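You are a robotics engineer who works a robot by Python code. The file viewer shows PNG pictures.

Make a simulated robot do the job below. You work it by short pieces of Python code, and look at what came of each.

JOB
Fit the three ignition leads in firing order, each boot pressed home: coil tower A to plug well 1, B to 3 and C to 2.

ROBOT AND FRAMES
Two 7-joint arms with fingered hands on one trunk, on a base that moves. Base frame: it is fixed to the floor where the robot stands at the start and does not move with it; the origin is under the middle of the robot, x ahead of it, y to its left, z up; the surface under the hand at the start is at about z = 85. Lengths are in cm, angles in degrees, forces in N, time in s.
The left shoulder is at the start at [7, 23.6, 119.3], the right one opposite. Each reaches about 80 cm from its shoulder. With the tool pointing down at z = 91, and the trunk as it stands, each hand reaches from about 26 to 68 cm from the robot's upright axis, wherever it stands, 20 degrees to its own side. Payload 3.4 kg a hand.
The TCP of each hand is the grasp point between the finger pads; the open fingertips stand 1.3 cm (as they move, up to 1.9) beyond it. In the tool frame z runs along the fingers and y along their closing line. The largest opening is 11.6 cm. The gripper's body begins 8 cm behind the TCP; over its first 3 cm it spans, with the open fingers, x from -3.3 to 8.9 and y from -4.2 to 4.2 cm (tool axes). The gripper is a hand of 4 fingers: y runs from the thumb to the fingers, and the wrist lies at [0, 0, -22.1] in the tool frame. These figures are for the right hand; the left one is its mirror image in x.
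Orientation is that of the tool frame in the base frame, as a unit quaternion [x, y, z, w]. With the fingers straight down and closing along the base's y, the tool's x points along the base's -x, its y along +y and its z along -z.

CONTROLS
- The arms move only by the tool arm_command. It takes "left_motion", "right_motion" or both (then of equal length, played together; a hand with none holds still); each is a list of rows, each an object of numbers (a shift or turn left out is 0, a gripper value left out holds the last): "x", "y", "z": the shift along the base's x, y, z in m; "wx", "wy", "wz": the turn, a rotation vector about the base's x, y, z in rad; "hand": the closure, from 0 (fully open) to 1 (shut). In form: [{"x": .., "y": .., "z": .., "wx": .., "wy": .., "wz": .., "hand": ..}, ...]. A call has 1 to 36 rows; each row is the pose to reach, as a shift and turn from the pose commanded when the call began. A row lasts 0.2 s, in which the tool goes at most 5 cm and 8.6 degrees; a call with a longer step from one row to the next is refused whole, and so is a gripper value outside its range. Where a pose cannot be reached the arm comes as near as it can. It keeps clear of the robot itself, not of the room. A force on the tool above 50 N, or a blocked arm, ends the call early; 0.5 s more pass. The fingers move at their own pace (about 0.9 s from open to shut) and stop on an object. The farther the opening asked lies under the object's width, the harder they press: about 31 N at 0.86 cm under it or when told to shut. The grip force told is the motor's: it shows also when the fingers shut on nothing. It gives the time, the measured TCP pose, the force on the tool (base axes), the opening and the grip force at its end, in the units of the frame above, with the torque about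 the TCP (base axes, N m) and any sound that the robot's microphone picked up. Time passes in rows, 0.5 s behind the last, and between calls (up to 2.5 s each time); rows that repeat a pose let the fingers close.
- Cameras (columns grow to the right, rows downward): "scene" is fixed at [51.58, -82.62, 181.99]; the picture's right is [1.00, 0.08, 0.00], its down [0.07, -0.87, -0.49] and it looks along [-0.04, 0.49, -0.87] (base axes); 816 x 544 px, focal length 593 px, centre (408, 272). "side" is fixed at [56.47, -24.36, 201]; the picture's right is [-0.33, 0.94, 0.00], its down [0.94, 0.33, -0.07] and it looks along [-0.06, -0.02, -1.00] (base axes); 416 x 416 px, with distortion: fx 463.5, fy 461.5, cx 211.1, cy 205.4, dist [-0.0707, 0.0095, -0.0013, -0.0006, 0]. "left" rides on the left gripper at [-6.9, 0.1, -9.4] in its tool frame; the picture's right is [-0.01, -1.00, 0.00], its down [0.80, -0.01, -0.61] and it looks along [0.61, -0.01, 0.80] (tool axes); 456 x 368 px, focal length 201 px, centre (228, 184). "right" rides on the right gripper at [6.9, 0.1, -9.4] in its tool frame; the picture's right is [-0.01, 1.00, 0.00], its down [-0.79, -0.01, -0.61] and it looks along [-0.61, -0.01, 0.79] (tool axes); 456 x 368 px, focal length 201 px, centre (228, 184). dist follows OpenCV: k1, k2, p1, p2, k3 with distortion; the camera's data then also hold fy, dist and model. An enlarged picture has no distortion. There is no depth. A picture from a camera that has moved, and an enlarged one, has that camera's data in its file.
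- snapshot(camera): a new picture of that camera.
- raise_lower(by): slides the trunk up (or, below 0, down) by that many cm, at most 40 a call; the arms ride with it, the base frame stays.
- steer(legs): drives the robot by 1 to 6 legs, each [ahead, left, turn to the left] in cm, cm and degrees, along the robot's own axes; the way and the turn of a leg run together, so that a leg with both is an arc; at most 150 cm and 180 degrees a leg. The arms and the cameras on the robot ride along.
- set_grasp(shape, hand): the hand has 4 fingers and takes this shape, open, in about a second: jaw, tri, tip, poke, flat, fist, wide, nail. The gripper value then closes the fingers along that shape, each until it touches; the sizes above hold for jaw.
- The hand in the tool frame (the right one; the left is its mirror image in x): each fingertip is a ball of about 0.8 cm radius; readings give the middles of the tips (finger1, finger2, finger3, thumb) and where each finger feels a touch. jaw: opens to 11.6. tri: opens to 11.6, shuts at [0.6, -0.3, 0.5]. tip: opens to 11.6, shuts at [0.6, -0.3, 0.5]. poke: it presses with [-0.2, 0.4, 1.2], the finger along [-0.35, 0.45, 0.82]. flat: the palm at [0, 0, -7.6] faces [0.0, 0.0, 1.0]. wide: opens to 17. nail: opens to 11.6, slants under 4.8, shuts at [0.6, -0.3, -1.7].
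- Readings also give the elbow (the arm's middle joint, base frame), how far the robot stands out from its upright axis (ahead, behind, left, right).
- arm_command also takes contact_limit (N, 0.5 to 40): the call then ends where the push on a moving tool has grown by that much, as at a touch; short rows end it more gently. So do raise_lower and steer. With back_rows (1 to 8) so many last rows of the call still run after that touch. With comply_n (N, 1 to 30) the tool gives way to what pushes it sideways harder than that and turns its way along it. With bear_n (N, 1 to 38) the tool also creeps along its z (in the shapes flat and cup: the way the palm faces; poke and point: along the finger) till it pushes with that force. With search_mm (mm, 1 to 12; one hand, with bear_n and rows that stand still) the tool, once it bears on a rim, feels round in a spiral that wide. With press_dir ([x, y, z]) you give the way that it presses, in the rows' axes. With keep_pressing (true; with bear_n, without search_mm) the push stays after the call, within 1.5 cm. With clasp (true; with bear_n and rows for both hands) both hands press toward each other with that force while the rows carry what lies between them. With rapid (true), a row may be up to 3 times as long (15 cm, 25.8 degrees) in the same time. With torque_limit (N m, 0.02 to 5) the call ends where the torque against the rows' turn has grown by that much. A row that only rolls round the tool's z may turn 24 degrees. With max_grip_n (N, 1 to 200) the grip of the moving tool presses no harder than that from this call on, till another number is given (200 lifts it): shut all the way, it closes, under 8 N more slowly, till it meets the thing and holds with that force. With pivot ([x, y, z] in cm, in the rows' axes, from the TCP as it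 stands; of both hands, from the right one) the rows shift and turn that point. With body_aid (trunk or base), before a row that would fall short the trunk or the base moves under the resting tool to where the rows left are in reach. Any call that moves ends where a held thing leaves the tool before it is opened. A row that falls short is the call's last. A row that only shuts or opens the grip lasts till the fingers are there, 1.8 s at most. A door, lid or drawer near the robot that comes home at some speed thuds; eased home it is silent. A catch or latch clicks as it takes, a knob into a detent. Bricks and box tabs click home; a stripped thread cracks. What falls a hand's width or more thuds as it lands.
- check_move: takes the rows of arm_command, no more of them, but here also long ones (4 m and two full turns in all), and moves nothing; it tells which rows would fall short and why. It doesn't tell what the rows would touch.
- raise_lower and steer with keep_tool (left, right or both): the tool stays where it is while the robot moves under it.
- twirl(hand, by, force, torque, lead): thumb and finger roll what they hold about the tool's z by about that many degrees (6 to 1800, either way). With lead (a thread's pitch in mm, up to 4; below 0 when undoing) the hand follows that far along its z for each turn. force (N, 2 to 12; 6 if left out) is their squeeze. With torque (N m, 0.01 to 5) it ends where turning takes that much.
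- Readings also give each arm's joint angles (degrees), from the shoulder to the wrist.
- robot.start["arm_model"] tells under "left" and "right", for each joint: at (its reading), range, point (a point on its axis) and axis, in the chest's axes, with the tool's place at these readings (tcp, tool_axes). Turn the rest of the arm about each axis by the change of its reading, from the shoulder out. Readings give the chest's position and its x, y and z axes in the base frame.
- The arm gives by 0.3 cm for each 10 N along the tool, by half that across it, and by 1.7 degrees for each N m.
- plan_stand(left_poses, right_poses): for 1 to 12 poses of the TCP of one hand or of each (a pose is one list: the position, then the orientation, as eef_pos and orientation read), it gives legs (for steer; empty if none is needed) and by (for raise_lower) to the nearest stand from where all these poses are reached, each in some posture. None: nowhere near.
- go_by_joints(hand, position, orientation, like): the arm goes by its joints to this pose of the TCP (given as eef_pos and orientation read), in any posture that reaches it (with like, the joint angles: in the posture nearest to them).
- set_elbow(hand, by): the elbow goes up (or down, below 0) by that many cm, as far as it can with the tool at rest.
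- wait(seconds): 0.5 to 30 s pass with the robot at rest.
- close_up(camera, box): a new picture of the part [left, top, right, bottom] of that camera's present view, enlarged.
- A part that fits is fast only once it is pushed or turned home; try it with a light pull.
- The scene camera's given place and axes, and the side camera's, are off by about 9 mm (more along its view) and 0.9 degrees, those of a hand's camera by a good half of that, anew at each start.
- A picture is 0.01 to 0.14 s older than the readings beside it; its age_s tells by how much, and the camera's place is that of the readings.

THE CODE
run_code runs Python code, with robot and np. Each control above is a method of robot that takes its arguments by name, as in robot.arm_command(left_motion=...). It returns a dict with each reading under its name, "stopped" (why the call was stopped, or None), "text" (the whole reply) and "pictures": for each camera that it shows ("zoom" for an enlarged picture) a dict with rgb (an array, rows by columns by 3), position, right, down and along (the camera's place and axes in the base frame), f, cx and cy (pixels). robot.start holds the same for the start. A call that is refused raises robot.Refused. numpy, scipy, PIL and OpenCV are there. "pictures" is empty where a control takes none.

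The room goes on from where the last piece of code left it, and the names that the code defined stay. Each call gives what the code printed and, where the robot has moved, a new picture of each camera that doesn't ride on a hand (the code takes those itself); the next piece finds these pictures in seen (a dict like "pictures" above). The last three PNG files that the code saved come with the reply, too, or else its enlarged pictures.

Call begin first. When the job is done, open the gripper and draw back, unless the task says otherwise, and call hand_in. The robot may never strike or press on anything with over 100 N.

Request:
begin()

```text
The code runs in /workdir/runs/start0.
time: 0.0
left_eef_pos: [49.0, -7.59, 116.78]
left_orientation: [-0.001, 1.0, 0.001, -0.001]
left_force: [-0.4, 0.2, 0.0]
left_ft_torque: [0.01, 0.04, 0.03]
left_width: 11.59
left_finger_force: 0.1
left_shape: jaw
left_fingertips: [[-1.91, 6.57, 0.48], [1.92, 6.66, 0.49], [1.87, -6.71, 0.54], [-1.9, -6.6, 0.48]]
left_joint angles: [112.8, -10.5, -84.7, 44.5, -74.6, 106.3, -31.8]
left_elbow: [31.32, 16.28, 129.79]
right_eef_pos: [26.77, -39.19, 120.16]
right_orientation: [-0.001, 1.0, 0.001, -0.001]
right_force: [-0.9, 0.3, -0.1]
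right_ft_torque: [-0.02, 0.03, -0.03]
right_width: 11.57
right_finger_force: 0.1
right_shape: jaw
right_fingertips: [[1.9, 6.63, 0.59], [-1.94, 6.57, 0.5], [-1.91, -6.64, 0.51], [1.94, -6.55, 0.45]]
right_joint angles: [42.1, 126.9, -11.3, 119.9, -47.4, 104.3, 107.8]
right_elbow: [-1.62, -45.9, 133.02]
trunk travel left (down, up): [-70.0, 24.0]
robot x, y, heading: [0.07, 0.02, -0.1]
stands out: [58.6, 26.3, 29.5, 53.4]
chest position: [0.28, -0.35, 119.31]
chest axes: [[1.0, 0.0, -0.0019], [0.0, 1.0, 0.0018], [0.0019, -0.0018, 1.0]]
at 0 s; pictures: scene, side
```

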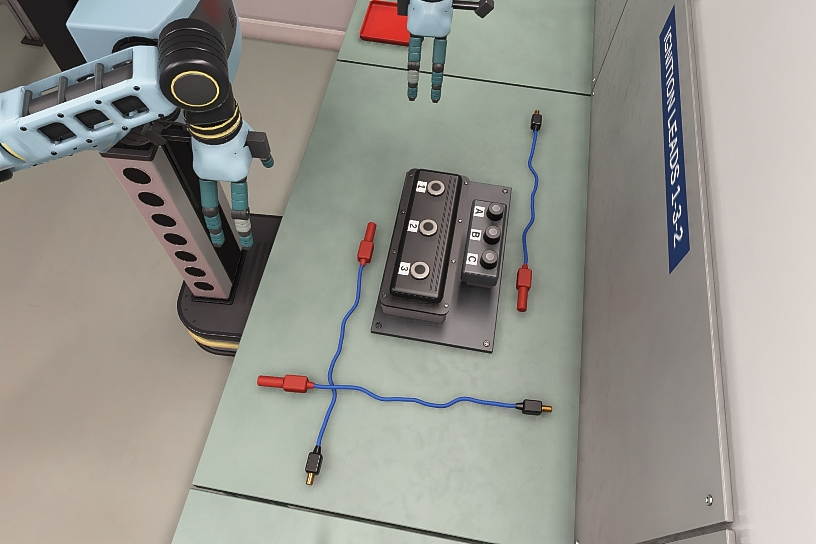

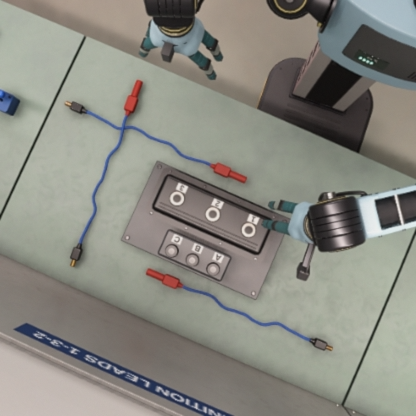

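```python
import numpy as np, cv2, json
from PIL import Image
print(robot.start.keys())
for k,v in robot.start['pictures'].items():
    print(k,{a:(b if a!='rgb' else b.shape) for a,b in v.items()})
print(robot.start['arm_model'])
z1=robot.close_up(camera='scene',box=[360,150,540,360])
z2=robot.close_up(camera='scene',box=[240,330,400,500])
z3=robot.close_up(camera='side',box=[110,150,300,320])
print(z1['text'])
print({a:(b if a!='rgb' else b.shape) for a,b in z1['pictures']['zoom'].items()})
```

```text
dict_keys(['stopped', 'text', 'time', 'left_eef_pos', 'left_orientation', 'left_force', 'left_ft_torque', 'left_width', 'left_finger_force', 'left_shape', 'left_fingertips', 'left_joint angles', 'left_elbow', 'right_eef_pos', 'right_orientation', 'right_force', 'right_ft_torque', 'right_width', 'right_finger_force', 'right_shape', 'right_fingertips', 'right_joint angles', 'right_elbow', 'trunk travel left (down, up)', 'robot x, y, heading', 'stands out', 'chest position', 'chest axes', 'pictures', 'arm_model'])
scene {'position': array([ 51.58, -82.62, 181.99]), 'right': array([0.9964, 0.0849, 0.    ]), 'down': array([ 0.0741, -0.8693, -0.4888]), 'along': array([-0.0415,  0.487 , -0.8724]), 'f': 593.3, 'cx': 408.0, 'cy': 272.0, 'age_s': 0.032, 'rgb': (544, 816, 3)}
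right {'position': array([ 19.87, -39.15, 129.51]), 'right': array([0.007 , 1.    , 0.0028]), 'down': array([ 0.7948, -0.0072,  0.6068]), 'along': array([ 0.6068, -0.002 , -0.7948]), 'f': 200.8, 'cx': 228.0, 'cy': 184.0, 'age_s': 0.018, 'rgb': (368, 456, 3)}
left {'position': array([ 56.1 ,  -7.59, 126.21]), 'right': array([ 1.05e-02, -1.00e+00, -4.00e-04]), 'down': array([-0.7943, -0.0086,  0.6074]), 'along': array([-0.6073, -0.006 , -0.7944]), 'f': 200.8, 'cx': 228.0, 'cy': 184.0, 'age_s': 0.016, 'rgb': (368, 456, 3)}
side {'position': array([ 56.47, -24.36, 201.  ]), 'right': array([-0.3305,  0.9438,  0.    ]), 'down': array([ 0.9418,  0.3297, -0.0661]), 'along': array([-0.0624, -0.0219, -0.9978]), 'f': 463.5, 'cx': 211.1, 'cy': 205.4, 'fy': 461.5, 'dist': array([-0.0707,  0.0095, -0.0013, -0.0006,  0.    ]), 'model': 'radial', 'age_s': 0.048, 'rgb': (416, 416, 3)}
{'left': {'at': [112.76, -10.47, -84.65, 44.47, -74.6, 106.35, -31.76], 'range': [[-66.0, 170.0], [-23.0, 147.0], [-147.0, 147.0], [2.0, 144.0], [-164.0, 164.0], [-115.0, 115.0], [-172.0, 172.0]], 'point': [[6.77, 17.13, -0.01], [6.77, 23.82, -0.02], [14.21, 22.34, 3.12], [30.97, 16.06, 10.49], [38.1, 9.79, 13.99], [48.52, -7.03, 19.87], [48.53, -7.05, 14.37]], 'axis': [[0.0, -1.0, 0.0018], [-0.3886, 0.0017, 0.9214], [-0.9061, 0.1811, -0.3825], [0.3713, -0.0933, -0.9238], [-0.5045, 0.815, -0.2851], [0.8502, 0.5265, 0.001], [-0.0028, 0.0027, 1.0]], 'slides': [False, False, False, False, False, False, False], 'tcp': [48.58, -7.09, -2.27], 'tool_axes': [[-1.0, -0.0002, -0.0028], [-0.0002, 1.0, -0.0027], [0.0028, -0.0027, -1.0]]}, 'right': {'at': [42.07, 126.93, -11.26, 119.88, -47.42, 104.27, 107.75], 'range': [[-66.0, 170.0], [-23.0, 147.0], [-147.0, 147.0], [2.0, 144.0], [-164.0, 164.0], [-115.0, 115.0], [-172.0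, 172.0]], 'point': [[6.77, -16.7, 0.05], [6.77, -23.39, 0.06], [3.46, -29.95, 3.73], [-1.88, -45.57, 13.84], [7.26, -44.84, 18.14], [26.29, -38.71, 23.26], [26.3, -38.72, 17.76]], 'axis': [[0.0, -1.0, 0.0018], [-0.741, -0.0012, -0.6715], [-0.4035, -0.7986, 0.4467], [-0.3818, 0.5906, 0.7109], [0.922, 0.297, 0.2484], [-0.3058, 0.9521, -0.0034], [0.0029, -0.0026, -1.0]], 'slides': [False, False, False, False, False, False, False], 'tcp': [26.35, -38.76, 1.12], 'tool_axes': [[-1.0, -0.0009, -0.0029], [-0.0009, 1.0, -0.0026], [0.0029, -0.0026, -1.0]]}}
2.59 times; it has an f, cx and cy of its own
{'position': array([ 51.58, -82.62, 181.99]), 'right': array([0.9964, 0.0849, 0.    ]), 'down': array([ 0.0741, -0.8693, -0.4888]), 'along': array([-0.0415,  0.487 , -0.8724]), 'f': 1537.0, 'cx': 299.2, 'cy': 316.0, 'age_s': 0.032, 'rgb': (544, 816, 3)}
at 0 s; pictures: 002_zoom.png, 003_zoom.png, 004_zoom.png
```

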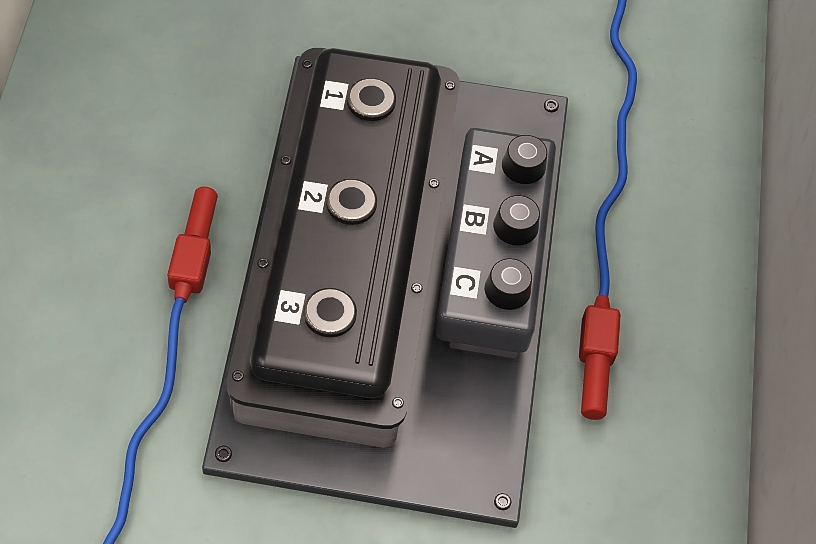

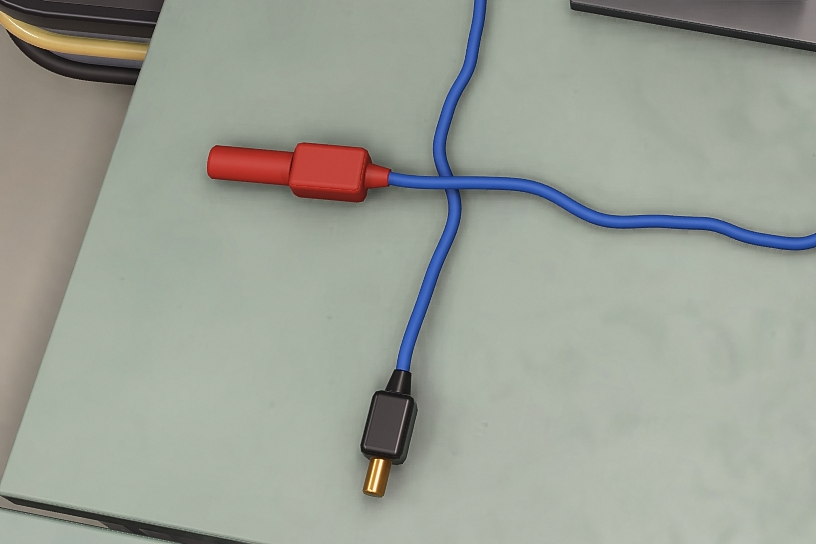

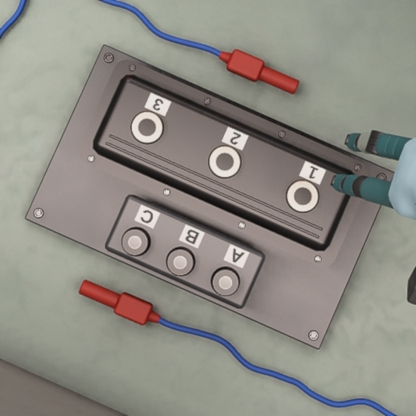

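```python
from scipy.spatial.transform import Rotation as R
np.set_printoptions(precision=2,suppress=True)
def ray(p,u,v):
    fy=p.get('fy',p['f'])
    x=(u-p['cx'])/p['f']; y=(v-p['cy'])/fy
    if 'dist' in p and p['dist'] is not None:
        K=np.array([[p['f'],0,p['cx']],[0,fy,p['cy']],[0,0,1]])
        x,y=cv2.undistortPoints(np.array([[[u,v]]],float),K,np.array(p['dist']))[0,0]
    d=np.array(p['right'])*x+np.array(p['down'])*y+np.array(p['along'])
    return np.array(p['position'],float),d/np.linalg.norm(d)
def onz(p,u,v,z):
    o,d=ray(p,u,v); return o+d*(z-o[2])/d[2]
def tri(*obs):
    A=np.zeros((3,3));b=np.zeros(3);rs=[]
    for p,u,v in obs:
        o,d=ray(p,u,v);M=np.eye(3)-np.outer(d,d);A+=M;b+=M@o;rs.append((o,M))
    X=np.linalg.solve(A,b)
    return X,[round(float(np.linalg.norm(M@(X-o))),2) for o,M in rs]
def proj(p,X):
    d=np.array(X,float)-np.array(p['position'])
    z=d@p['along'];x=d@p['right']/z;y=d@p['down']/z
    if 'dist' in p:
        k1,k2,p1,p2,k3=p['dist'];r2=x*x+y*y;s=1+k1*r2+k2*r2*r2
        x,y=x*s+2*p1*x*y+p2*(r2+2*x*x),y*s+p1*(r2+2*y*y)+2*p2*x*y
    return np.array([p['cx']+p['f']*x,p['cy']+p.get('fy',p['f'])*y])
def save(p,name,s=1):
    im=Image.fromarray(np.asarray(p['rgb']).astype(np.uint8))
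    if s!=1: im=im.resize((int(im.width*s),int(im.height*s)),Image.LANCZOS)
    im.save(name)
S0=robot.start['pictures']['scene'];D0=robot.start['pictures']['side']
Z1=z1['pictures']['zoom'];Z2=z2['pictures']['zoom'];Z3=z3['pictures']['zoom']
for n,a,b in [('w1',(371,97),(303,196)),('w2',(351,200),(225,161)),('w3',(330,311),(147,127)),('A',(527,150),(226,282)),('B',(519,211),(180,262)),('C',(511,275),(135,241)),
  ('screw',(503,501),(39,213)),('screw',(551,105),(314,335)),('screw',(223,453),(108,57)),('red1',(189,260),(246,67)),('red1tip',(206,192),(297,87)),('red3',(600,331),(133,306)),('red3tip',(594,413),(82,287))]:
    print(n,*tri((Z1,*a),(Z3,*b)))
for n,a,b in [('red2',(296,383),(132,103)),('red2tip',(259,381),(139,81)),('blk2',(533,407),(77,253)),('blk2tip',(551,409),(73,267)),('blk1',(314,462),(77,107)),('blk1tip',(309,484),(65,102)),('blk3',(536,121),(320,344)),('blk3tip',(537,110),(332,349))]:
    print(n,*tri((S0,*a),(D0,*b)))
save(robot.start['pictures']['left'],'l.png',2);save(robot.start['pictures']['right'],'r.png',2)
```

```text
w1 [ 51.68 -16.73  95.89] [0.69, 0.69]
w2 [ 50.9  -25.61  96.16] [0.71, 0.71]
w3 [ 50.21 -34.44  96.55] [0.77, 0.77]
A [ 62.52 -21.39  97.39] [0.81, 0.81]
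B [ 62.09 -26.49  97.63] [0.86, 0.86]
C [ 61.61 -31.53  97.81] [0.84, 0.84]
screw [ 62.56 -43.26  88.77] [1.01, 1.01]
screw [65.47 -9.91 87.57] [0.8, 0.8]
screw [ 43.88 -41.85  89.73] [0.79, 0.79]
red1 [ 39.79 -26.98  89.11] [0.77, 0.77]
red1tip [ 40.12 -20.84  88.66] [0.62, 0.62]
red3 [ 68.9  -29.95  88.65] [0.9, 0.9]
red3tip [ 68.69 -36.03  88.09] [1.06, 1.06]
red2 [ 31.64 -53.34  90.35] [0.55, 0.55]
red2tip [ 25.84 -53.59  90.6 ] [0.65, 0.65]
blk2 [ 70.18 -53.55  88.72] [1.01, 1.01]
blk2tip [ 73.49 -53.43  88.05] [1.32, 1.32]
blk1 [ 36.9  -65.45  91.31] [0.79, 0.79]
blk1tip [ 36.71 -68.62  91.48] [0.79, 0.79]
blk3 [71.96  9.56 87.11] [0.76, 0.76]
blk3tip [72.2  12.75 87.14] [0.73, 0.73]
at 0 s; pictures: l.png, r.png
```

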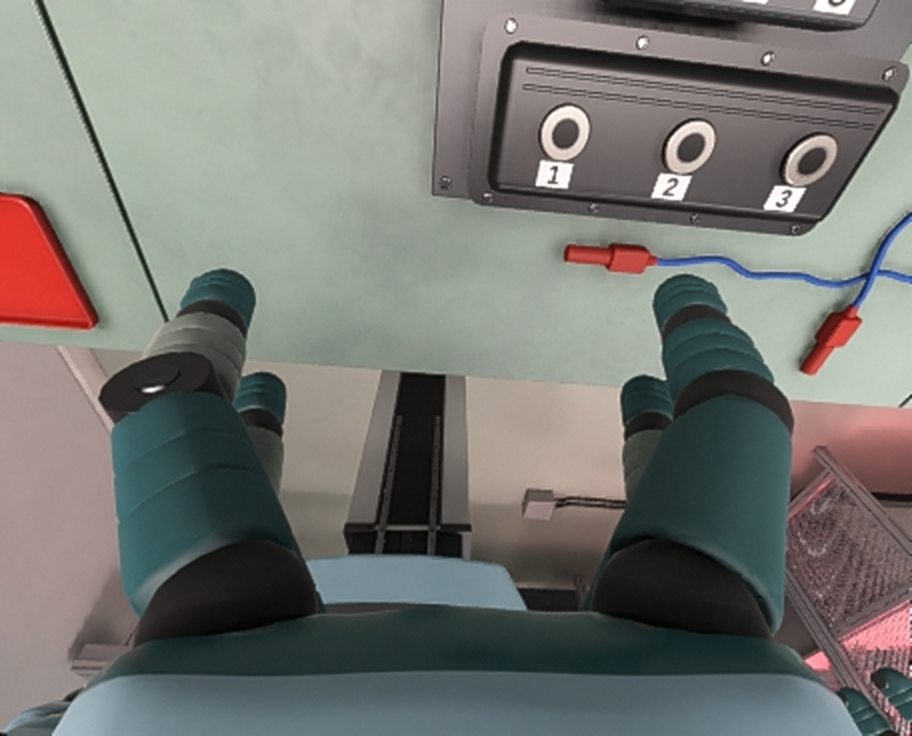

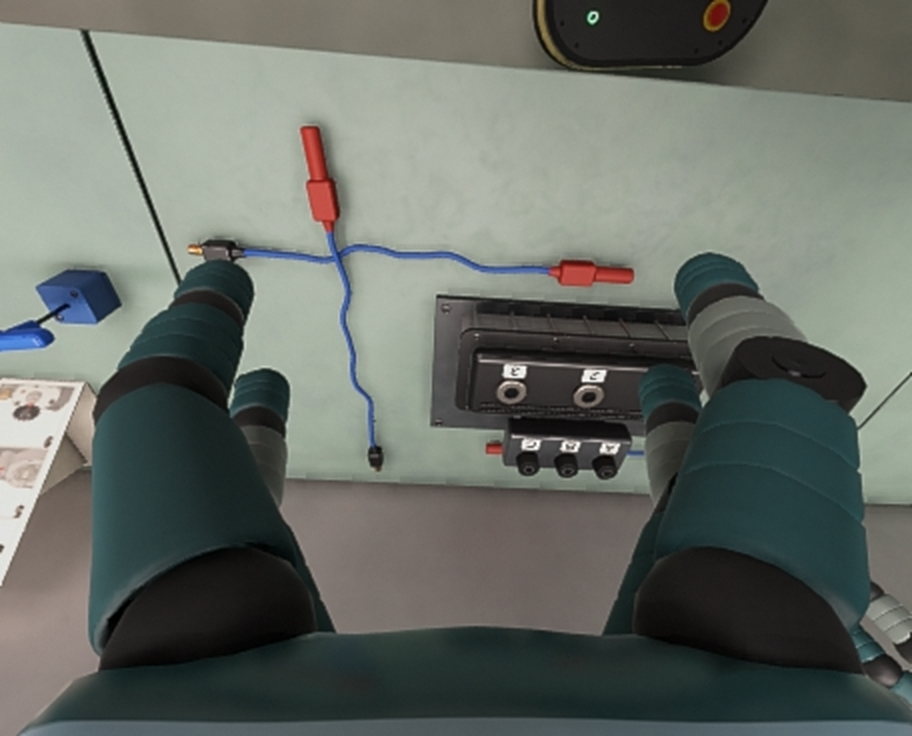

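```python
ST={'r':robot.start}
def upd(r):
    if 'left_eef_pos' in r or 'right_eef_pos' in r:
        ST['r']={**ST['r'],**r}
    return r
def pose(h):
    r=ST['r'];return np.array(r[h+'_eef_pos'],float),R.from_quat(r[h+'_orientation'])
def brief(r,h):
    print(f"t={r['time']} {h} pos",np.array(r[h+'_eef_pos']),'q',r[h+'_orientation'],'F',r[h+'_force'],'T',r[h+'_ft_torque'],'w',r[h+'_width'],'gf',r[h+'_finger_force'],'stop:',r['stopped'])
def cmd(h,rows,**kw):
    return upd(robot.arm_command(**{h+'_motion':rows},**kw))
def grip(h,c,n=1,**kw):
    return cmd(h,[{'hand':float(c)}]*n,**kw)
for shape in ['tri','tip']:
    r=upd(robot.set_grasp(shape=shape,hand='right'))
    print(shape,r['right_width'],r['right_fingertips'])
    for c in [0.3,0.5,0.65,0.8,0.9]:
        r=grip('right',c,2)
        print(c,r['right_width'],r['right_fingertips'])
        if c==0.8:
            p=robot.snapshot(camera='right')['pictures']['right'];
            q=robot.close_up(camera='scene',box=[150,120,330,280])['pictures']['zoom']
            im=Image.new('RGB',(816+684,552));im.paste(Image.fromarray(q['rgb']),(0,0));im.paste(Image.fromarray(p['rgb']).resize((684,552)),(816,0));im.save(shape+'.png')
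print(r['text'])
```

```text
tri 11.57 [[1.9, 6.63, 0.59], [-1.94, 6.57, 0.5], [-1.91, -6.64, 0.51], [1.94, -6.55, 0.45]]
0.3 8.12 [[1.96, 4.91, 0.49], [-1.87, 4.92, 0.47], [-1.95, -4.97, 0.48], [1.9, -4.89, 0.55]]
0.5 5.76 [[1.91, 3.72, 0.51], [-1.92, 3.64, 0.56], [-1.89, -3.71, 0.48], [1.89, -3.73, 0.52]]
0.65 4.03 [[1.91, 2.86, 0.42], [-1.85, 2.83, 0.49], [-1.91, -2.79, 0.46], [1.93, -2.76, 0.41]]
0.8 2.42 [[1.9, 1.83, 0.33], [-1.95, 1.78, 0.41], [-1.94, -1.79, 0.43], [1.9, -1.97, 0.35]]
0.9 1.08 [[1.94, 0.83, 0.33], [-1.85, 0.8, 0.27], [-1.9, -0.78, 0.31], [1.95, -1.01, 0.32]]
tip 11.49 [[1.86, 6.36, 0.58], [-1.94, 6.36, 0.63], [-1.96, -6.42, 0.51], [1.93, -6.5, 0.5]]
0.3 8.11 [[1.95, 4.79, 0.49], [-1.86, 4.88, 0.42], [-1.92, -4.87, 0.41], [1.84, -4.86, 0.54]]
0.5 5.73 [[1.97, 3.77, 0.51], [-1.83, 3.66, 0.59], [-1.88, -3.65, 0.54], [1.93, -3.66, 0.54]]
0.65 3.99 [[1.92, 2.68, 0.52], [-1.99, 2.67, 0.54], [-1.91, -2.65, 0.53], [1.88, -2.85, 0.31]]
0.8 2.28 [[1.86, 1.9, 0.35], [-1.84, 1.93, 0.44], [-1.96, -1.9, 0.43], [1.83, -1.93, 0.57]]
0.9 1.15 [[1.87, 1.34, 0.36], [-1.93, 1.24, 0.37], [-1.87, -1.31, 0.34], [1.93, -1.26, 0.39]]
time: 16.8
left_eef_pos: [48.96, -7.61, 116.76]
left_orientation: [-0.001, 1.0, 0.001, -0.001]
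left_force: [0.3, -0.1, -0.1]
left_mean force: [-0.06, 0.22, -0.07]
left_ft_torque: [0.01, -0.01, 0.03]
left_width: 11.59
left_finger_force: 0.0
left_shape: jaw
left_fingertips: [[-1.91, 6.57, 0.48], [1.92, 6.66, 0.49], [1.87, -6.71, 0.54], [-1.9, -6.6, 0.48]]
left_joint angles: [112.8, -10.6, -84.7, 44.4, -74.6, 106.4, -31.7]
left_elbow: [31.32, 16.28, 129.79]
right_eef_pos: [26.88, -39.08, 120.21]
right_orientation: [-0.001, 1.0, 0.001, -0.001]
right_force: [1.1, -0.8, 0.1]
right_mean force: [0.21, -0.14, 0.07]
right_ft_torque: [0.04, 0.02, 0.01]
right_width: 1.15
right_finger_force: 0.0
right_shape: tip
right_fingertips: [[1.87, 1.34, 0.36], [-1.93, 1.24, 0.37], [-1.87, -1.31, 0.34], [1.93, -1.26, 0.39]]
right_joint angles: [42.1, 127.0, -11.1, 120.0, -47.1, 104.3, 107.9]
right_elbow: [-1.51, -45.61, 132.9]
right joints allow a turn about the tool's z of: [70.0, -290.0]
trunk travel left (down, up): [-70.0, 24.0]
robot x, y, heading: [0.07, 0.02, -0.1]
stands out: [58.6, 26.3, 29.5, 53.4]
chest position: [0.28, -0.35, 119.31]
chest axes: [[1.0, 0.0, -0.0019], [0.0, 1.0, 0.0018], [0.0019, -0.0018, 1.0]]
at 17 s; pictures: scene, side, tri.png, tip.png
```

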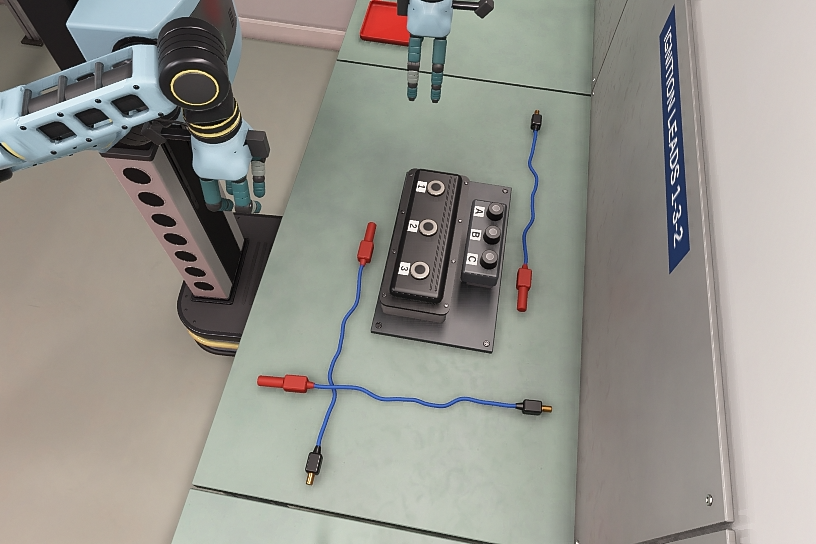

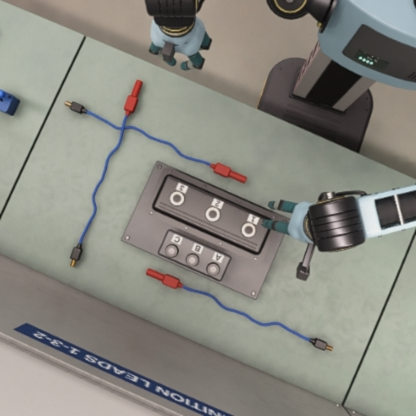

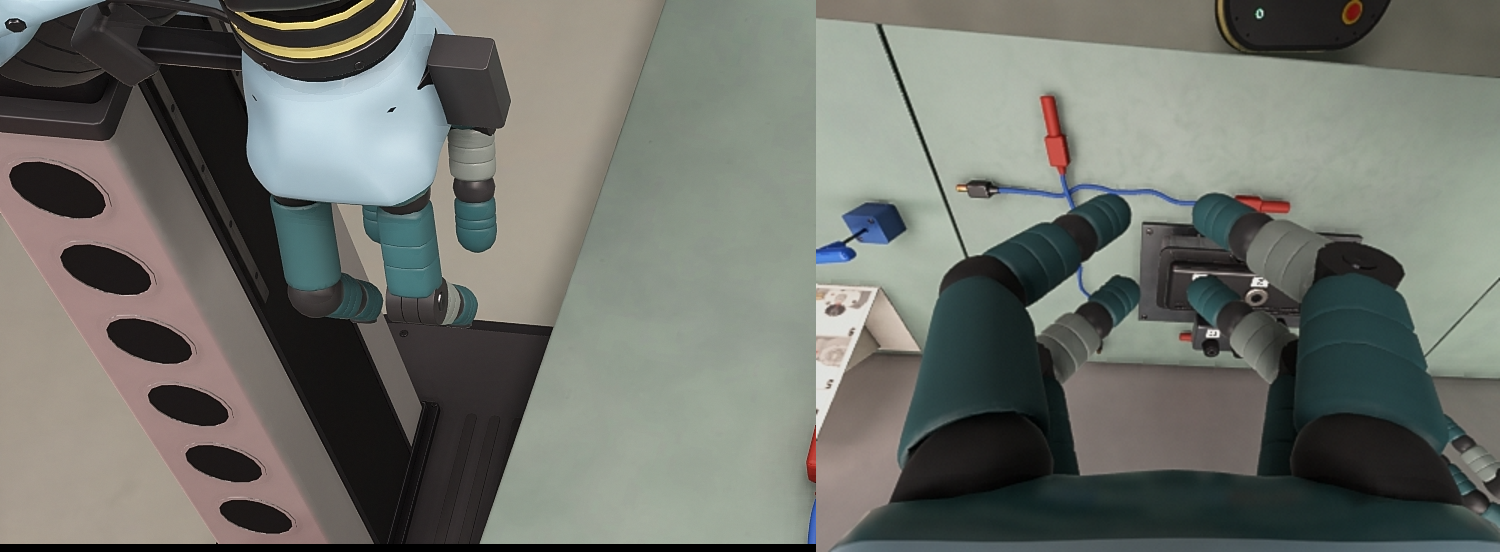

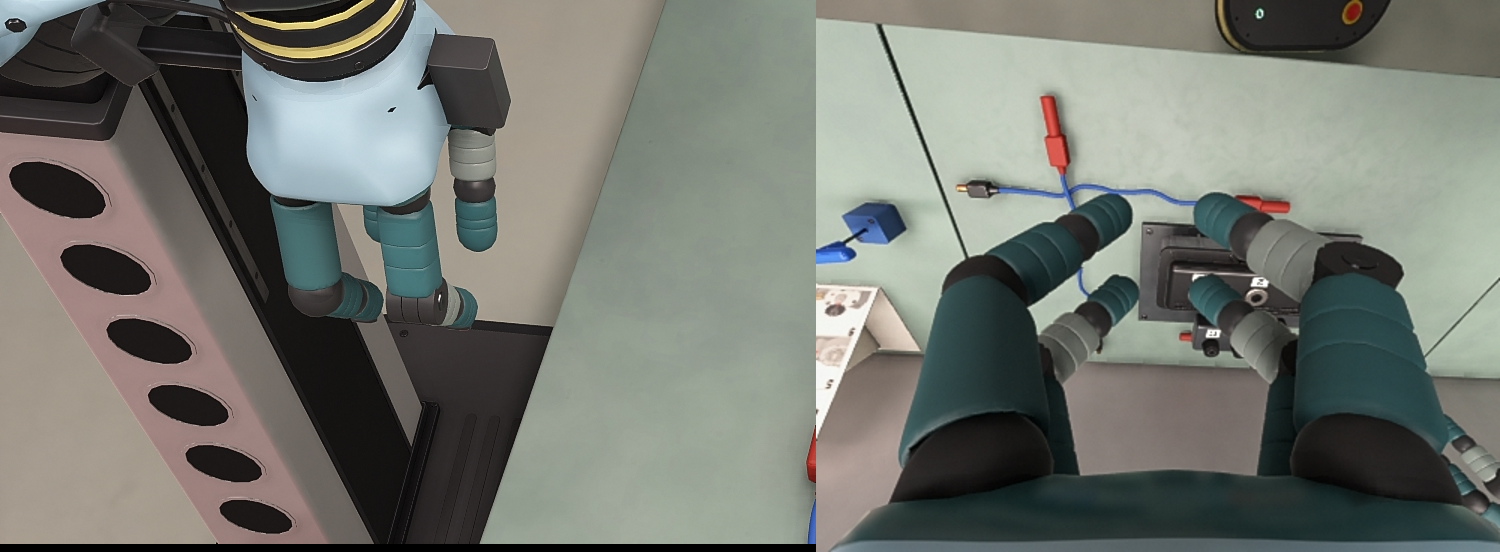

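```python
import time,datetime
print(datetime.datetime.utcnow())
for shape in ['tip','nail']:
    r=upd(robot.set_grasp(shape=shape,hand='right'))
    for c in [0.7,0.8,0.9,1.0]:
        r=grip('right',c,2)
        print(shape,c,r['right_width'],r['right_fingertips'])
r=upd(robot.set_grasp(shape='jaw',hand='right'))
def mkrows(p0,R0,p1,R1,step=3.0,astep=6.0,hand=None,ease=True,pivot=None):
    dp=np.array(p1,float)-p0; rv=(R1*R0.inv()).as_rotvec()
    k=1.5 if ease else 1.0
    n=int(max(1,np.ceil(k*np.linalg.norm(dp)/step),np.ceil(k*np.degrees(np.linalg.norm(rv))/astep)))
    rows=[]
    for i in range(1,n+1):
        s=i/n
        if ease: s=3*s*s-2*s**3
        rows.append((dp*s,rv*s))
    return rows
def todict(d,w,hand=None):
    o=dict(x=d[0]/100,y=d[1]/100,z=d[2]/100,wx=w[0],wy=w[1],wz=w[2])
    o={k:float(v) for k,v in o.items()}
    if hand is not None:o['hand']=float(hand)
    return o
def goto(h,p1,R1=None,step=4.0,astep=8.0,hand=None,ease=True,quiet=False,**kw):
    p0,R0=pose(h)
    if R1 is None:R1=R0
    rows=mkrows(p0,R0,p1,R1,step,astep,ease=ease)
    d0=np.zeros(3);w0=np.zeros(3)
    for i in range(0,len(rows),36):
        ch=rows[i:i+36]
        r=cmd(h,[todict(d-d0,w-w0,hand) for d,w in ch],**kw)
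        d0,w0=ch[-1]
        if r['stopped']:break
    p,Rm=pose(h)
    if not quiet or r['stopped']:
        brief(r,h);print('   err',p-np.array(p1),'%.1f deg'%np.degrees((Rm*R1.inv()).magnitude()),'joints',r[h+'_joint angles'])
    return r
def chk(h,wps):
    p0,R0=pose(h)
    return robot.check_move(**{h+'_motion':[todict(np.array(p)-p0,(Rr*R0.inv()).as_rotvec()) for p,Rr in wps]})
def ori(h,az,tilt):
    # tool z leans 'tilt' deg from straight down toward azimuth az; camera on the upper side (tilt>0)
    a=np.array([np.cos(np.radians(az)),np.sin(np.radians(az)),0]);t=np.radians(tilt);Z=np.array([0,0,1.])
    z=a*np.sin(t)-Z*np.cos(t); c=a*np.cos(t)+Z*np.sin(t)
    x=c if h=='right' else -c
    return R.from_matrix(np.c_[x,np.cross(z,x),z])
AM=robot.start['arm_model']
def chest():
    r=ST['r'];return np.array(r['chest position']),np.array(r['chest axes']).T
def fk(h,q,ch=None):
    m=AM[h];Rm=np.eye(3);t=np.zeros(3);pts=[];axs=[]
    for i in range(7):
        p=np.array(m['point'][i]);ax=np.array(m['axis'][i]);ax=ax/np.linalg.norm(ax)
        pts.append(Rm@p+t);axs.append(Rm@ax)
        Ri=R.from_rotvec(ax*np.radians(q[i]-m['at'][i])).as_matrix()
        t=Rm@(p-Ri@p)+t;Rm=Rm@Ri
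    c,Rc=ch if ch is not None else chest()
    return Rc@(Rm@np.array(m['tcp'])+t)+c,Rc@Rm@np.array(m['tool_axes']).T,np.array(pts)@Rc.T+c,np.array(axs)@Rc.T
def ik(h,p,Rt,q0,ch=None,it=80,center=0.0):
    q=np.array(q0,float);rg=np.array(AM[h]['range']);Rt=Rt.as_matrix();mid=rg.mean(1);hw=(rg[:,1]-rg[:,0])/2
    for k in range(it):
        pp,Rr,pts,axs=fk(h,q,ch)
        e=np.r_[(np.array(p)-pp)/30,R.from_matrix(Rt@Rr.T).as_rotvec()]
        J=np.c_[np.cross(axs,pp-pts)/30,axs].T
        Ji=J.T@np.linalg.inv(J@J.T+1e-3*np.eye(6))
        dq=Ji@e
        if center and k<it-8: dq+=(np.eye(7)-Ji@J)@(-center*((q-mid)/hw)**5)
        dq*=min(1,0.3/(np.abs(dq).max()+1e-9))
        q=np.clip(q+np.degrees(dq),rg[:,0]+1,rg[:,1]-1)
        if not center and np.linalg.norm(e)<1e-4:break
    pp,Rr,pts,axs=fk(h,q,ch)
    return q,np.linalg.norm(np.array(p)-pp),np.degrees(R.from_matrix(Rt@Rr.T).magnitude()),pts
print(fk('right',ST['r']['right_joint angles'])[:3])
Rd=R.from_quat([0,1,0,0])
print(chk('right',[([40,-39,115],Rd),([50,-30,108],Rd)])['text'])
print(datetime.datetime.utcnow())
```

```text
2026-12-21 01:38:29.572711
tip 0.7 3.32 [[1.94, 2.55, 0.5], [-1.89, 2.52, 0.53], [-1.93, -2.55, 0.41], [1.92, -2.51, 0.45]]
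tip 0.8 2.04 [[1.91, 1.07, 0.21], [-1.99, 1.09, 0.17], [-1.84, -1.12, 0.27], [1.86, -1.48, 0.25]]
tip 0.9 1.07 [[1.93, 1.23, 0.34], [-1.91, 1.22, 0.39], [-1.9, -1.19, 0.45], [1.88, -1.3, 0.31]]
tip 1.0 0.01 [[1.91, 0.48, 0.36], [-1.9, 0.58, 0.39], [-1.87, -0.56, 0.43], [1.96, -0.49, 0.29]]
nail 0.7 3.36 [[1.94, 2.46, -1.66], [-1.85, 2.52, -1.75], [-1.92, -2.56, -1.69], [1.86, -2.47, -1.76]]
nail 0.8 2.32 [[1.85, 1.9, -1.82], [-1.98, 1.89, -1.82], [-1.93, -1.9, -1.8], [1.86, -1.96, -1.79]]
nail 0.9 1.17 [[1.9, 1.32, -1.81], [-1.9, 1.41, -1.78], [-1.85, -1.38, -1.83], [1.87, -1.4, -1.72]]
nail 1.0 0.0 [[1.91, 0.56, -1.76], [-1.87, 0.55, -1.84], [-1.86, -0.54, -1.82], [1.88, -0.45, -1.89]]
(array([ 26.56, -38.96, 120.35]), array([[-1., -0.,  0.],
       [-0.,  1.,  0.],
       [-0.,  0., -1.]]), array([[  7.05, -17.05, 119.32],
       [  7.05, -23.74, 119.32],
       [  3.74, -30.3 , 122.98],
       [ -1.6 , -45.92, 133.09],
       [  7.54, -45.17, 137.39],
       [ 26.56, -39.  , 142.49],
       [ 26.55, -38.99, 136.99]]))
every row is in reach
right fingertips at the last pose, as now bent (base frame): [[47.9, -24.1, 107.4], [51.7, -24.1, 107.4], [51.7, -35.9, 107.5], [47.9, -36.4, 107.6]]
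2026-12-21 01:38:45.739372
at 30 s; pictures: scene, side
```

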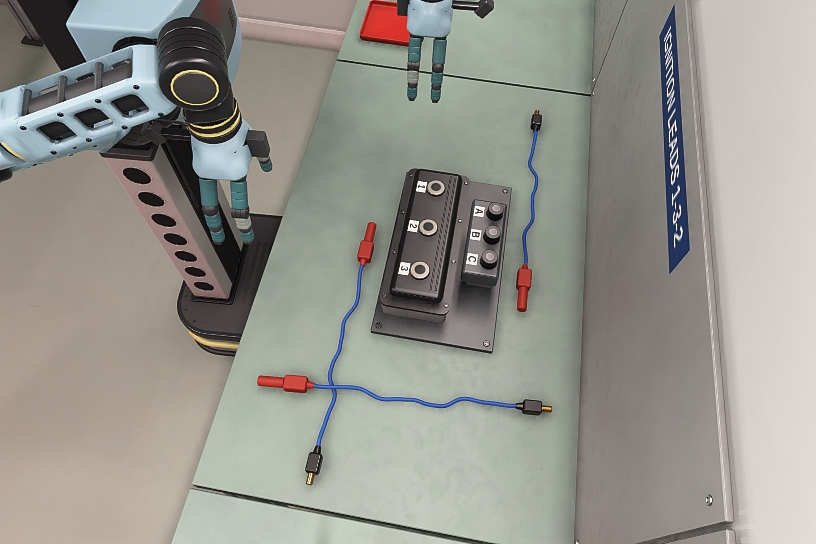

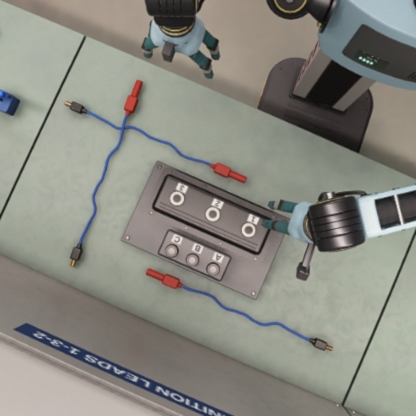

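```python
CAL=[]
def snap(c): 
    return robot.snapshot(camera=c)['pictures'][c]
def zoom(c,box):
    return robot.close_up(camera=c,box=[int(b) for b in box])['pictures']['zoom']
def mosaic(ps,name,cols=2,s=1):
    ims=[Image.fromarray(np.asarray(p['rgb'] if isinstance(p,dict) else p).astype(np.uint8)) for p in ps]
    ims=[i.resize((int(i.width*s),int(i.height*s)),Image.LANCZOS) for i in ims]
    W=max(i.width for i in ims);H=max(i.height for i in ims);n=len(ims)
    M=Image.new('RGB',(W*min(cols,n),H*((n+cols-1)//cols)))
    for k,i in enumerate(ims):M.paste(i,((k%cols)*W,(k//cols)*H))
    M.save(name)
CAL.append(('left',snap('left')))
goto('left',[48,10,117])
goto('right',[48,-30,112],Rd)
p=snap('right');CAL.append(('right',p));save(p,'a.png',2)
```

```text
t=32.6 left pos [ 47.82  10.02 117.17] q [-0.001, 1.0, 0.001, -0.001] F [0.0, 0.4, 0.1] T [0.02, -0.01, -0.02] w 11.59 gf 0.1 stop: None
   err [-0.18  0.02  0.17] 0.0 deg joints [116.8, 27.2, -90.7, 82.5, -67.4, 104.3, -32.0]
t=35.1 right pos [ 47.75 -29.8  112.06] q [0.0, 1.0, -0.002, 0.0] F [-0.6, 0.3, 0.4] T [0.02, -0.01, -0.02] w 11.52 gf 0.0 stop: None
   err [-0.25  0.2   0.06] 0.2 deg joints [-29.4, 136.6, 33.2, 94.0, -51.1, 82.7, 116.7]
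at 35 s; pictures: scene, side, a.png
```

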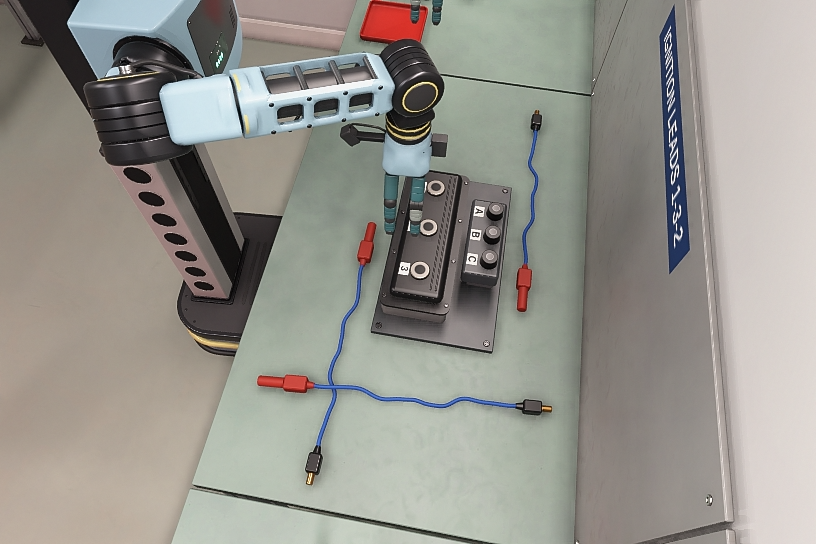

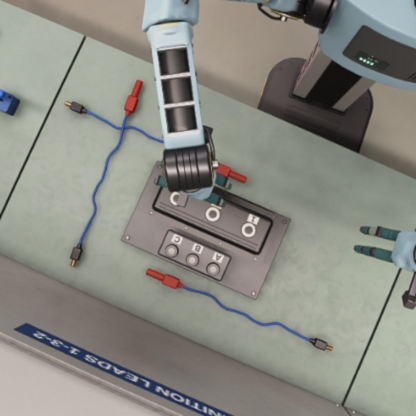

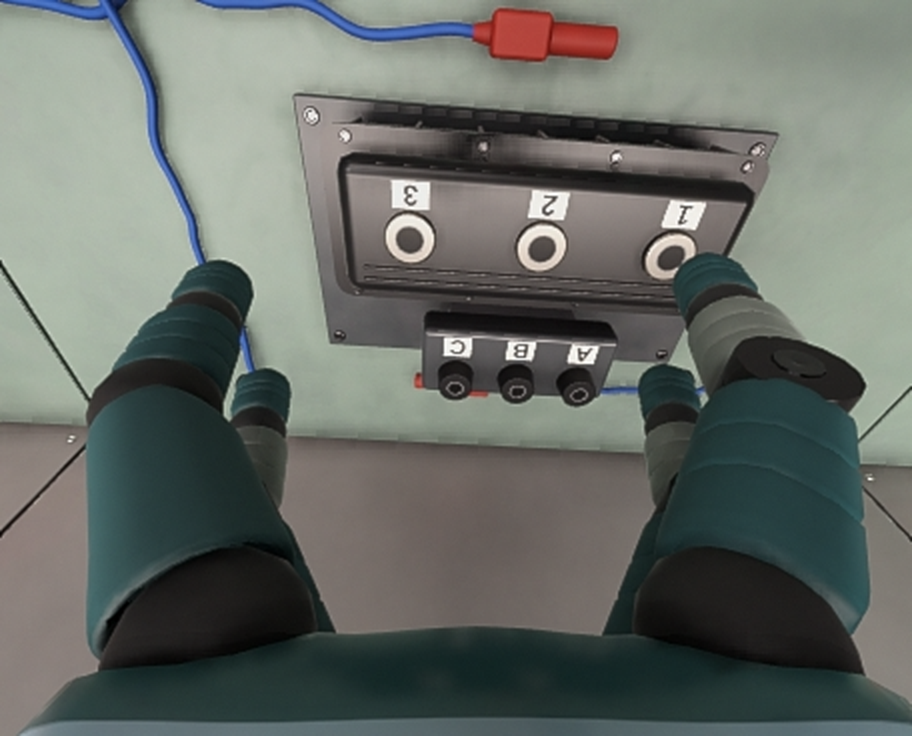

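```python
FE={'w1':[51.7,-16.7,94],'w2':[50.9,-25.6,94],'w3':[50.2,-34.4,94],'A':[62.5,-21.4,95.5],'B':[62.1,-26.5,95.5],'C':[61.6,-31.5,95.5]}
def zoom_at(c,p,X,half):
    u,v=proj(p,X);H,W=p['rgb'].shape[:2]
    hw=half;hh=half*H/W
    u=np.clip(u,hw,W-hw);v=np.clip(v,hh,H-hh)
    return zoom(c,[u-hw,v-hh,u+hw,v+hh])
VIEWS=[]
def view(h):
    p=snap(h);VIEWS.append(dict(h=h,p=p,pose=pose(h),z=[zoom_at(h,p,FE[k],45) for k in ['w1','w2','w3','B']]));return VIEWS[-1]
v=view('right')
goto('right',[58,-26,106],Rd)
v=view('right')
mosaic(VIEWS[0]['z'],'a.png');mosaic(VIEWS[1]['z'],'b.png');save(v['p'],'c.png',2)
```

```text
t=36.7 right pos [ 58.22 -25.97 105.97] q [0.0, 1.0, -0.001, 0.0] F [1.6, -0.1, 0.4] T [0.01, 0.01, 0.0] w 11.52 gf 0.0 stop: None
   err [ 0.22  0.03 -0.03] 0.1 deg joints [-63.5, 146.5, 59.6, 65.6, -64.2, 86.3, 115.3]
at 37 s; pictures: scene, side, a.png, b.png, c.png
```

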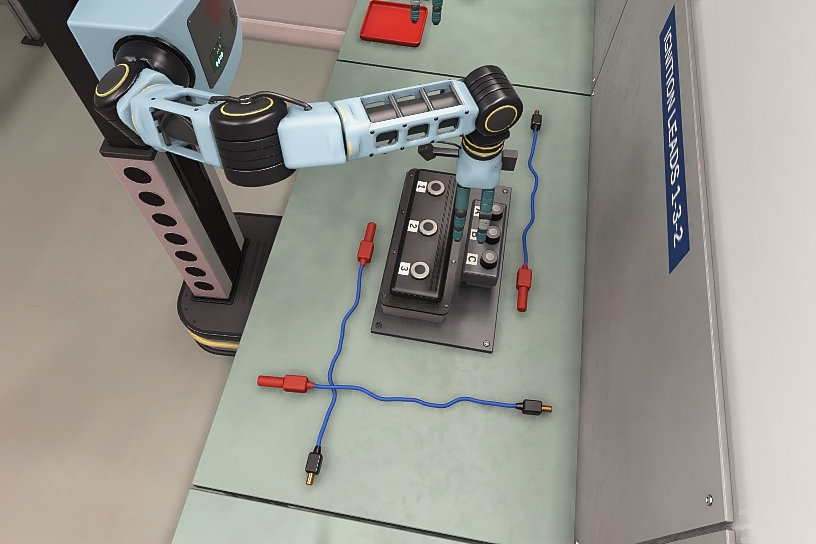

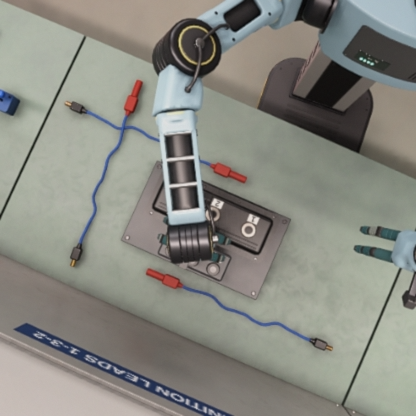

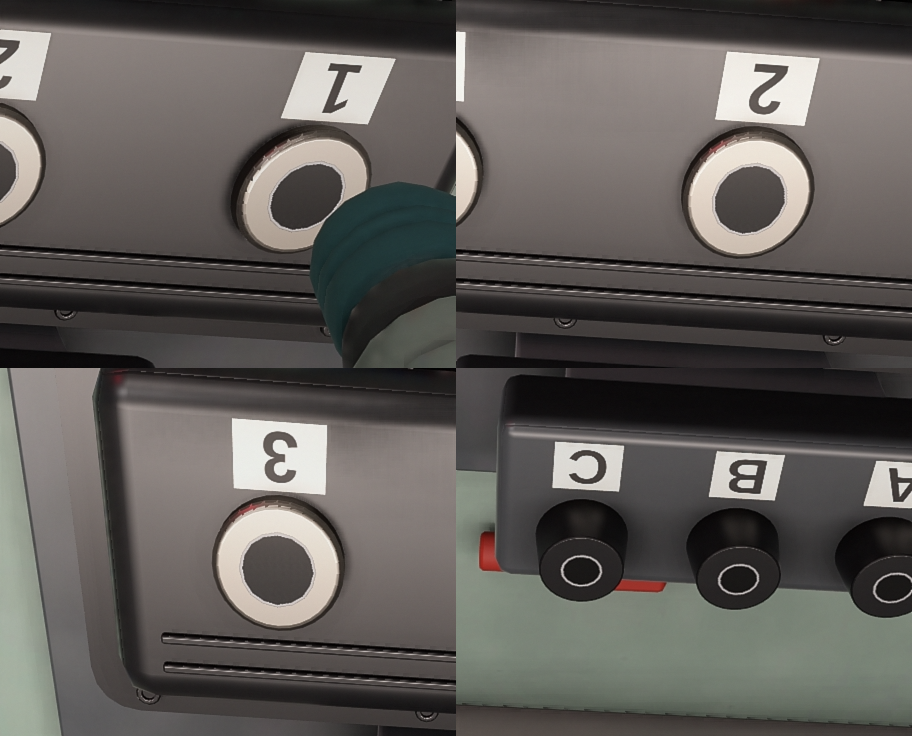

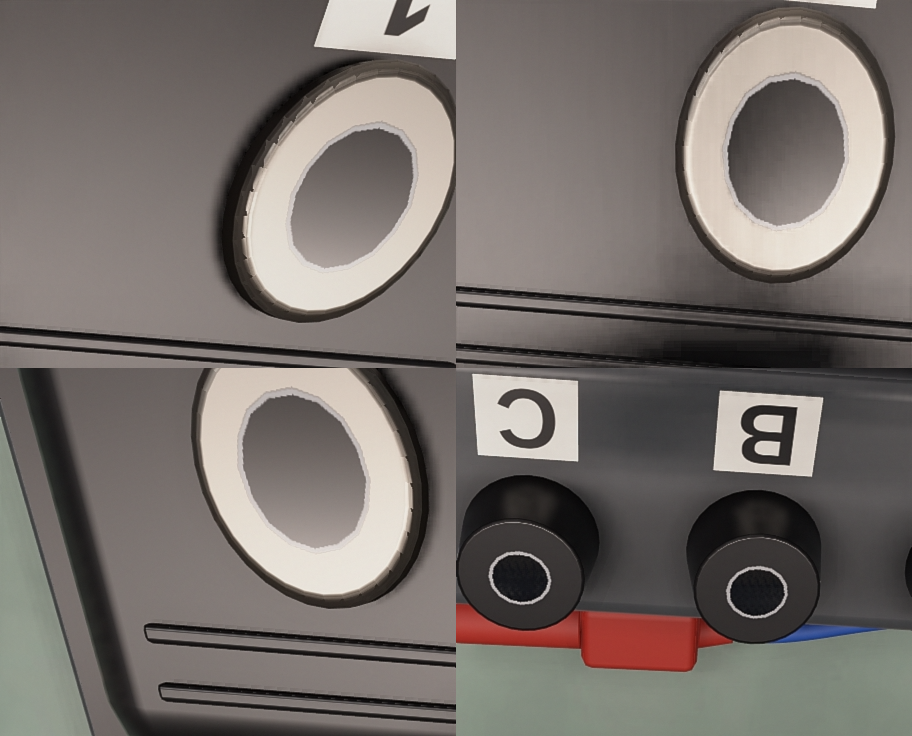

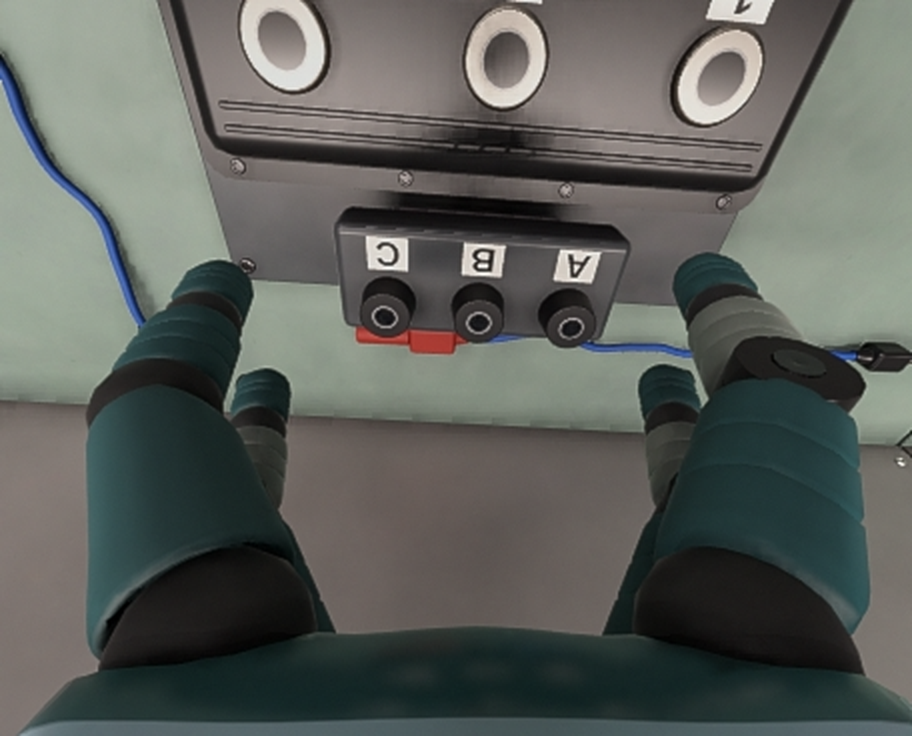

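```python
print(tri((VIEWS[0]['z'][1],293,200),(VIEWS[1]['z'][1],331,150)))
print(tri((VIEWS[0]['z'][0],307,197),(VIEWS[1]['z'][0],353,196)))
print(tri((VIEWS[0]['z'][2],279,201),(VIEWS[1]['z'][2],304,102)))
print(tri((VIEWS[0]['z'][3],279,211),(VIEWS[1]['z'][3],301,224)))
print(tri((VIEWS[0]['z'][3],125,203),(VIEWS[1]['z'][3],64,210)))
```

```text
(array([ 51.12, -23.96,  94.56]), [0.02, 0.02])
(array([ 51.83, -14.82,  94.5 ]), [0.04, 0.04])
(array([ 50.4 , -33.01,  94.56]), [0.05, 0.05])
(array([ 62.86, -24.89,  95.92]), [0.01, 0.01])
(array([ 62.27, -30.04,  96.21]), [0.03, 0.03])
at 37 s; pictures: none, as the robot has not moved
```

```python
FE={'w1':[51.83,-14.82,94.5],'w2':[51.12,-23.96,94.56],'w3':[50.4,-33.01,94.56],'A':[63.3,-19.9,96],'B':[62.86,-24.89,96],'C':[62.35,-29.95,96.1]}
def detect(z,X,kind):
    g=cv2.cvtColor(np.ascontiguousarray(z['rgb']),cv2.COLOR_RGB2GRAY).astype(np.float32)
    g=cv2.GaussianBlur(g,(0,0),1.0)
    uv=proj(z,X);dist=(np.array(X)-z['position'])@z['along'];sc=z['f']/dist
    rad=(0.95 if kind=='w' else 0.58)
    best=None
    H,W=g.shape
    for th in range(50,230,10):
        cs,hier=cv2.findContours((g>th).astype(np.uint8),cv2.RETR_CCOMP,cv2.CHAIN_APPROX_NONE)
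        if hier is None:continue
        for c,hh in zip(cs,hier[0]):
            if hh[3]<0 or len(c)<25:continue
            (cx,cy),(a,b),ang=cv2.fitEllipse(c)
            if not(0.7*rad<max(a,b)/2/sc<1.6*rad):continue
            if np.hypot(cx-uv[0],cy-uv[1])/sc>2.2:continue
            P=c[:,0].astype(float)-[cx,cy];t=np.radians(ang);Q=P@np.array([[np.cos(t),-np.sin(t)],[np.sin(t),np.cos(t)]])
            e=np.std(np.hypot(Q[:,0]/(a/2),Q[:,1]/(b/2)))
            if e<0.04:
                best=best or [];best.append((e,cx+.5,cy+.5,max(a,b)/sc))
    if not best:return None
    best=np.array(best);return np.median(best[:,1:],0)
OBS=[]
def cal_view(c,keys=None,half=None):
    p=snap(c);out=[];n=len(set(o['view'] for o in OBS))+np.random.rand()
    for k in keys or FE:
        X=np.array(FE[k]);d=(X-p['position'])@p['along']
        if d<3:continue
        u,v=proj(p,X);H,W=p['rgb'].shape[:2]
        if not(10<u<W-10 and 10<v<H-10):continue
        z=zoom_at(c,p,X,half or W/11.5);dd=detect(z,X,'w' if k[0]=='w' else 't')
        if dd is not None:
            OBS.append(dict(c=c,view=n,k=k,z={a:b for a,b in z.items() if a!='rgb'},uv=dd[:2]));out.append((k,(onz(z,dd[0],dd[1],X[2])-X)[:2].round(2).tolist(),round(dd[2],2)))
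    print(c,out);return p
ps=[cal_view('right')]
for pos,Rt in [([50,-30,108],ori('right',180,-0)),([48,-25,106],R.from_euler('y',25,degrees=True)*Rd),([52,-28,108],R.from_euler('z',40,degrees=True)*Rd),([52,-28,108],R.from_euler('z',-40,degrees=True)*Rd),([50,-32,108],ori('right',90,30)),([50,-26,108],ori('right',0,30))]:
    q,ep,ea,_=ik('right',pos,Rt,ST['r']['right_joint angles']);print(q,ep,ea)
```

```text
right [('w1', [-0.0, -0.05], np.float64(2.59)), ('w2', [0.01, -0.04], np.float64(2.4)), ('w3', [0.0, -0.05], np.float64(2.55)), ('A', [-0.06, 0.24], np.float64(1.28)), ('B', [-0.03, 0.0], np.float64(1.23)), ('C', [0.01, -0.14], np.float64(1.24))]
[-51.56 127.57  56.73  91.27 -67.72  88.41 121.83] 9.937265621382743e-08 1.6419940576827835e-07
[-64.4  145.39  58.87  70.19 -52.89 105.   119.14] 4.649566253636485e-07 5.145703854500523e-07
[-56.83 132.26  61.75  85.89 -68.27  89.15  82.55] 5.879014639471284e-06 9.405888755655278e-06
[-51.71 134.47  53.95  85.91 -63.77  85.71 161.02] 1.444969387652955e-06 2.323678732043882e-06
[-32.5  137.38   9.83  81.17 -12.27  72.66 171.  ] 1.600268611290375e-06 0.004601934477060481
[-45.02 113.24  55.37 123.04 -96.6   69.3  -34.27] 2.601505602228023e-06 5.047005948888403e-06
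at 37 s; pictures: 056_zoom.png, 057_zoom.png, 058_zoom.png
```

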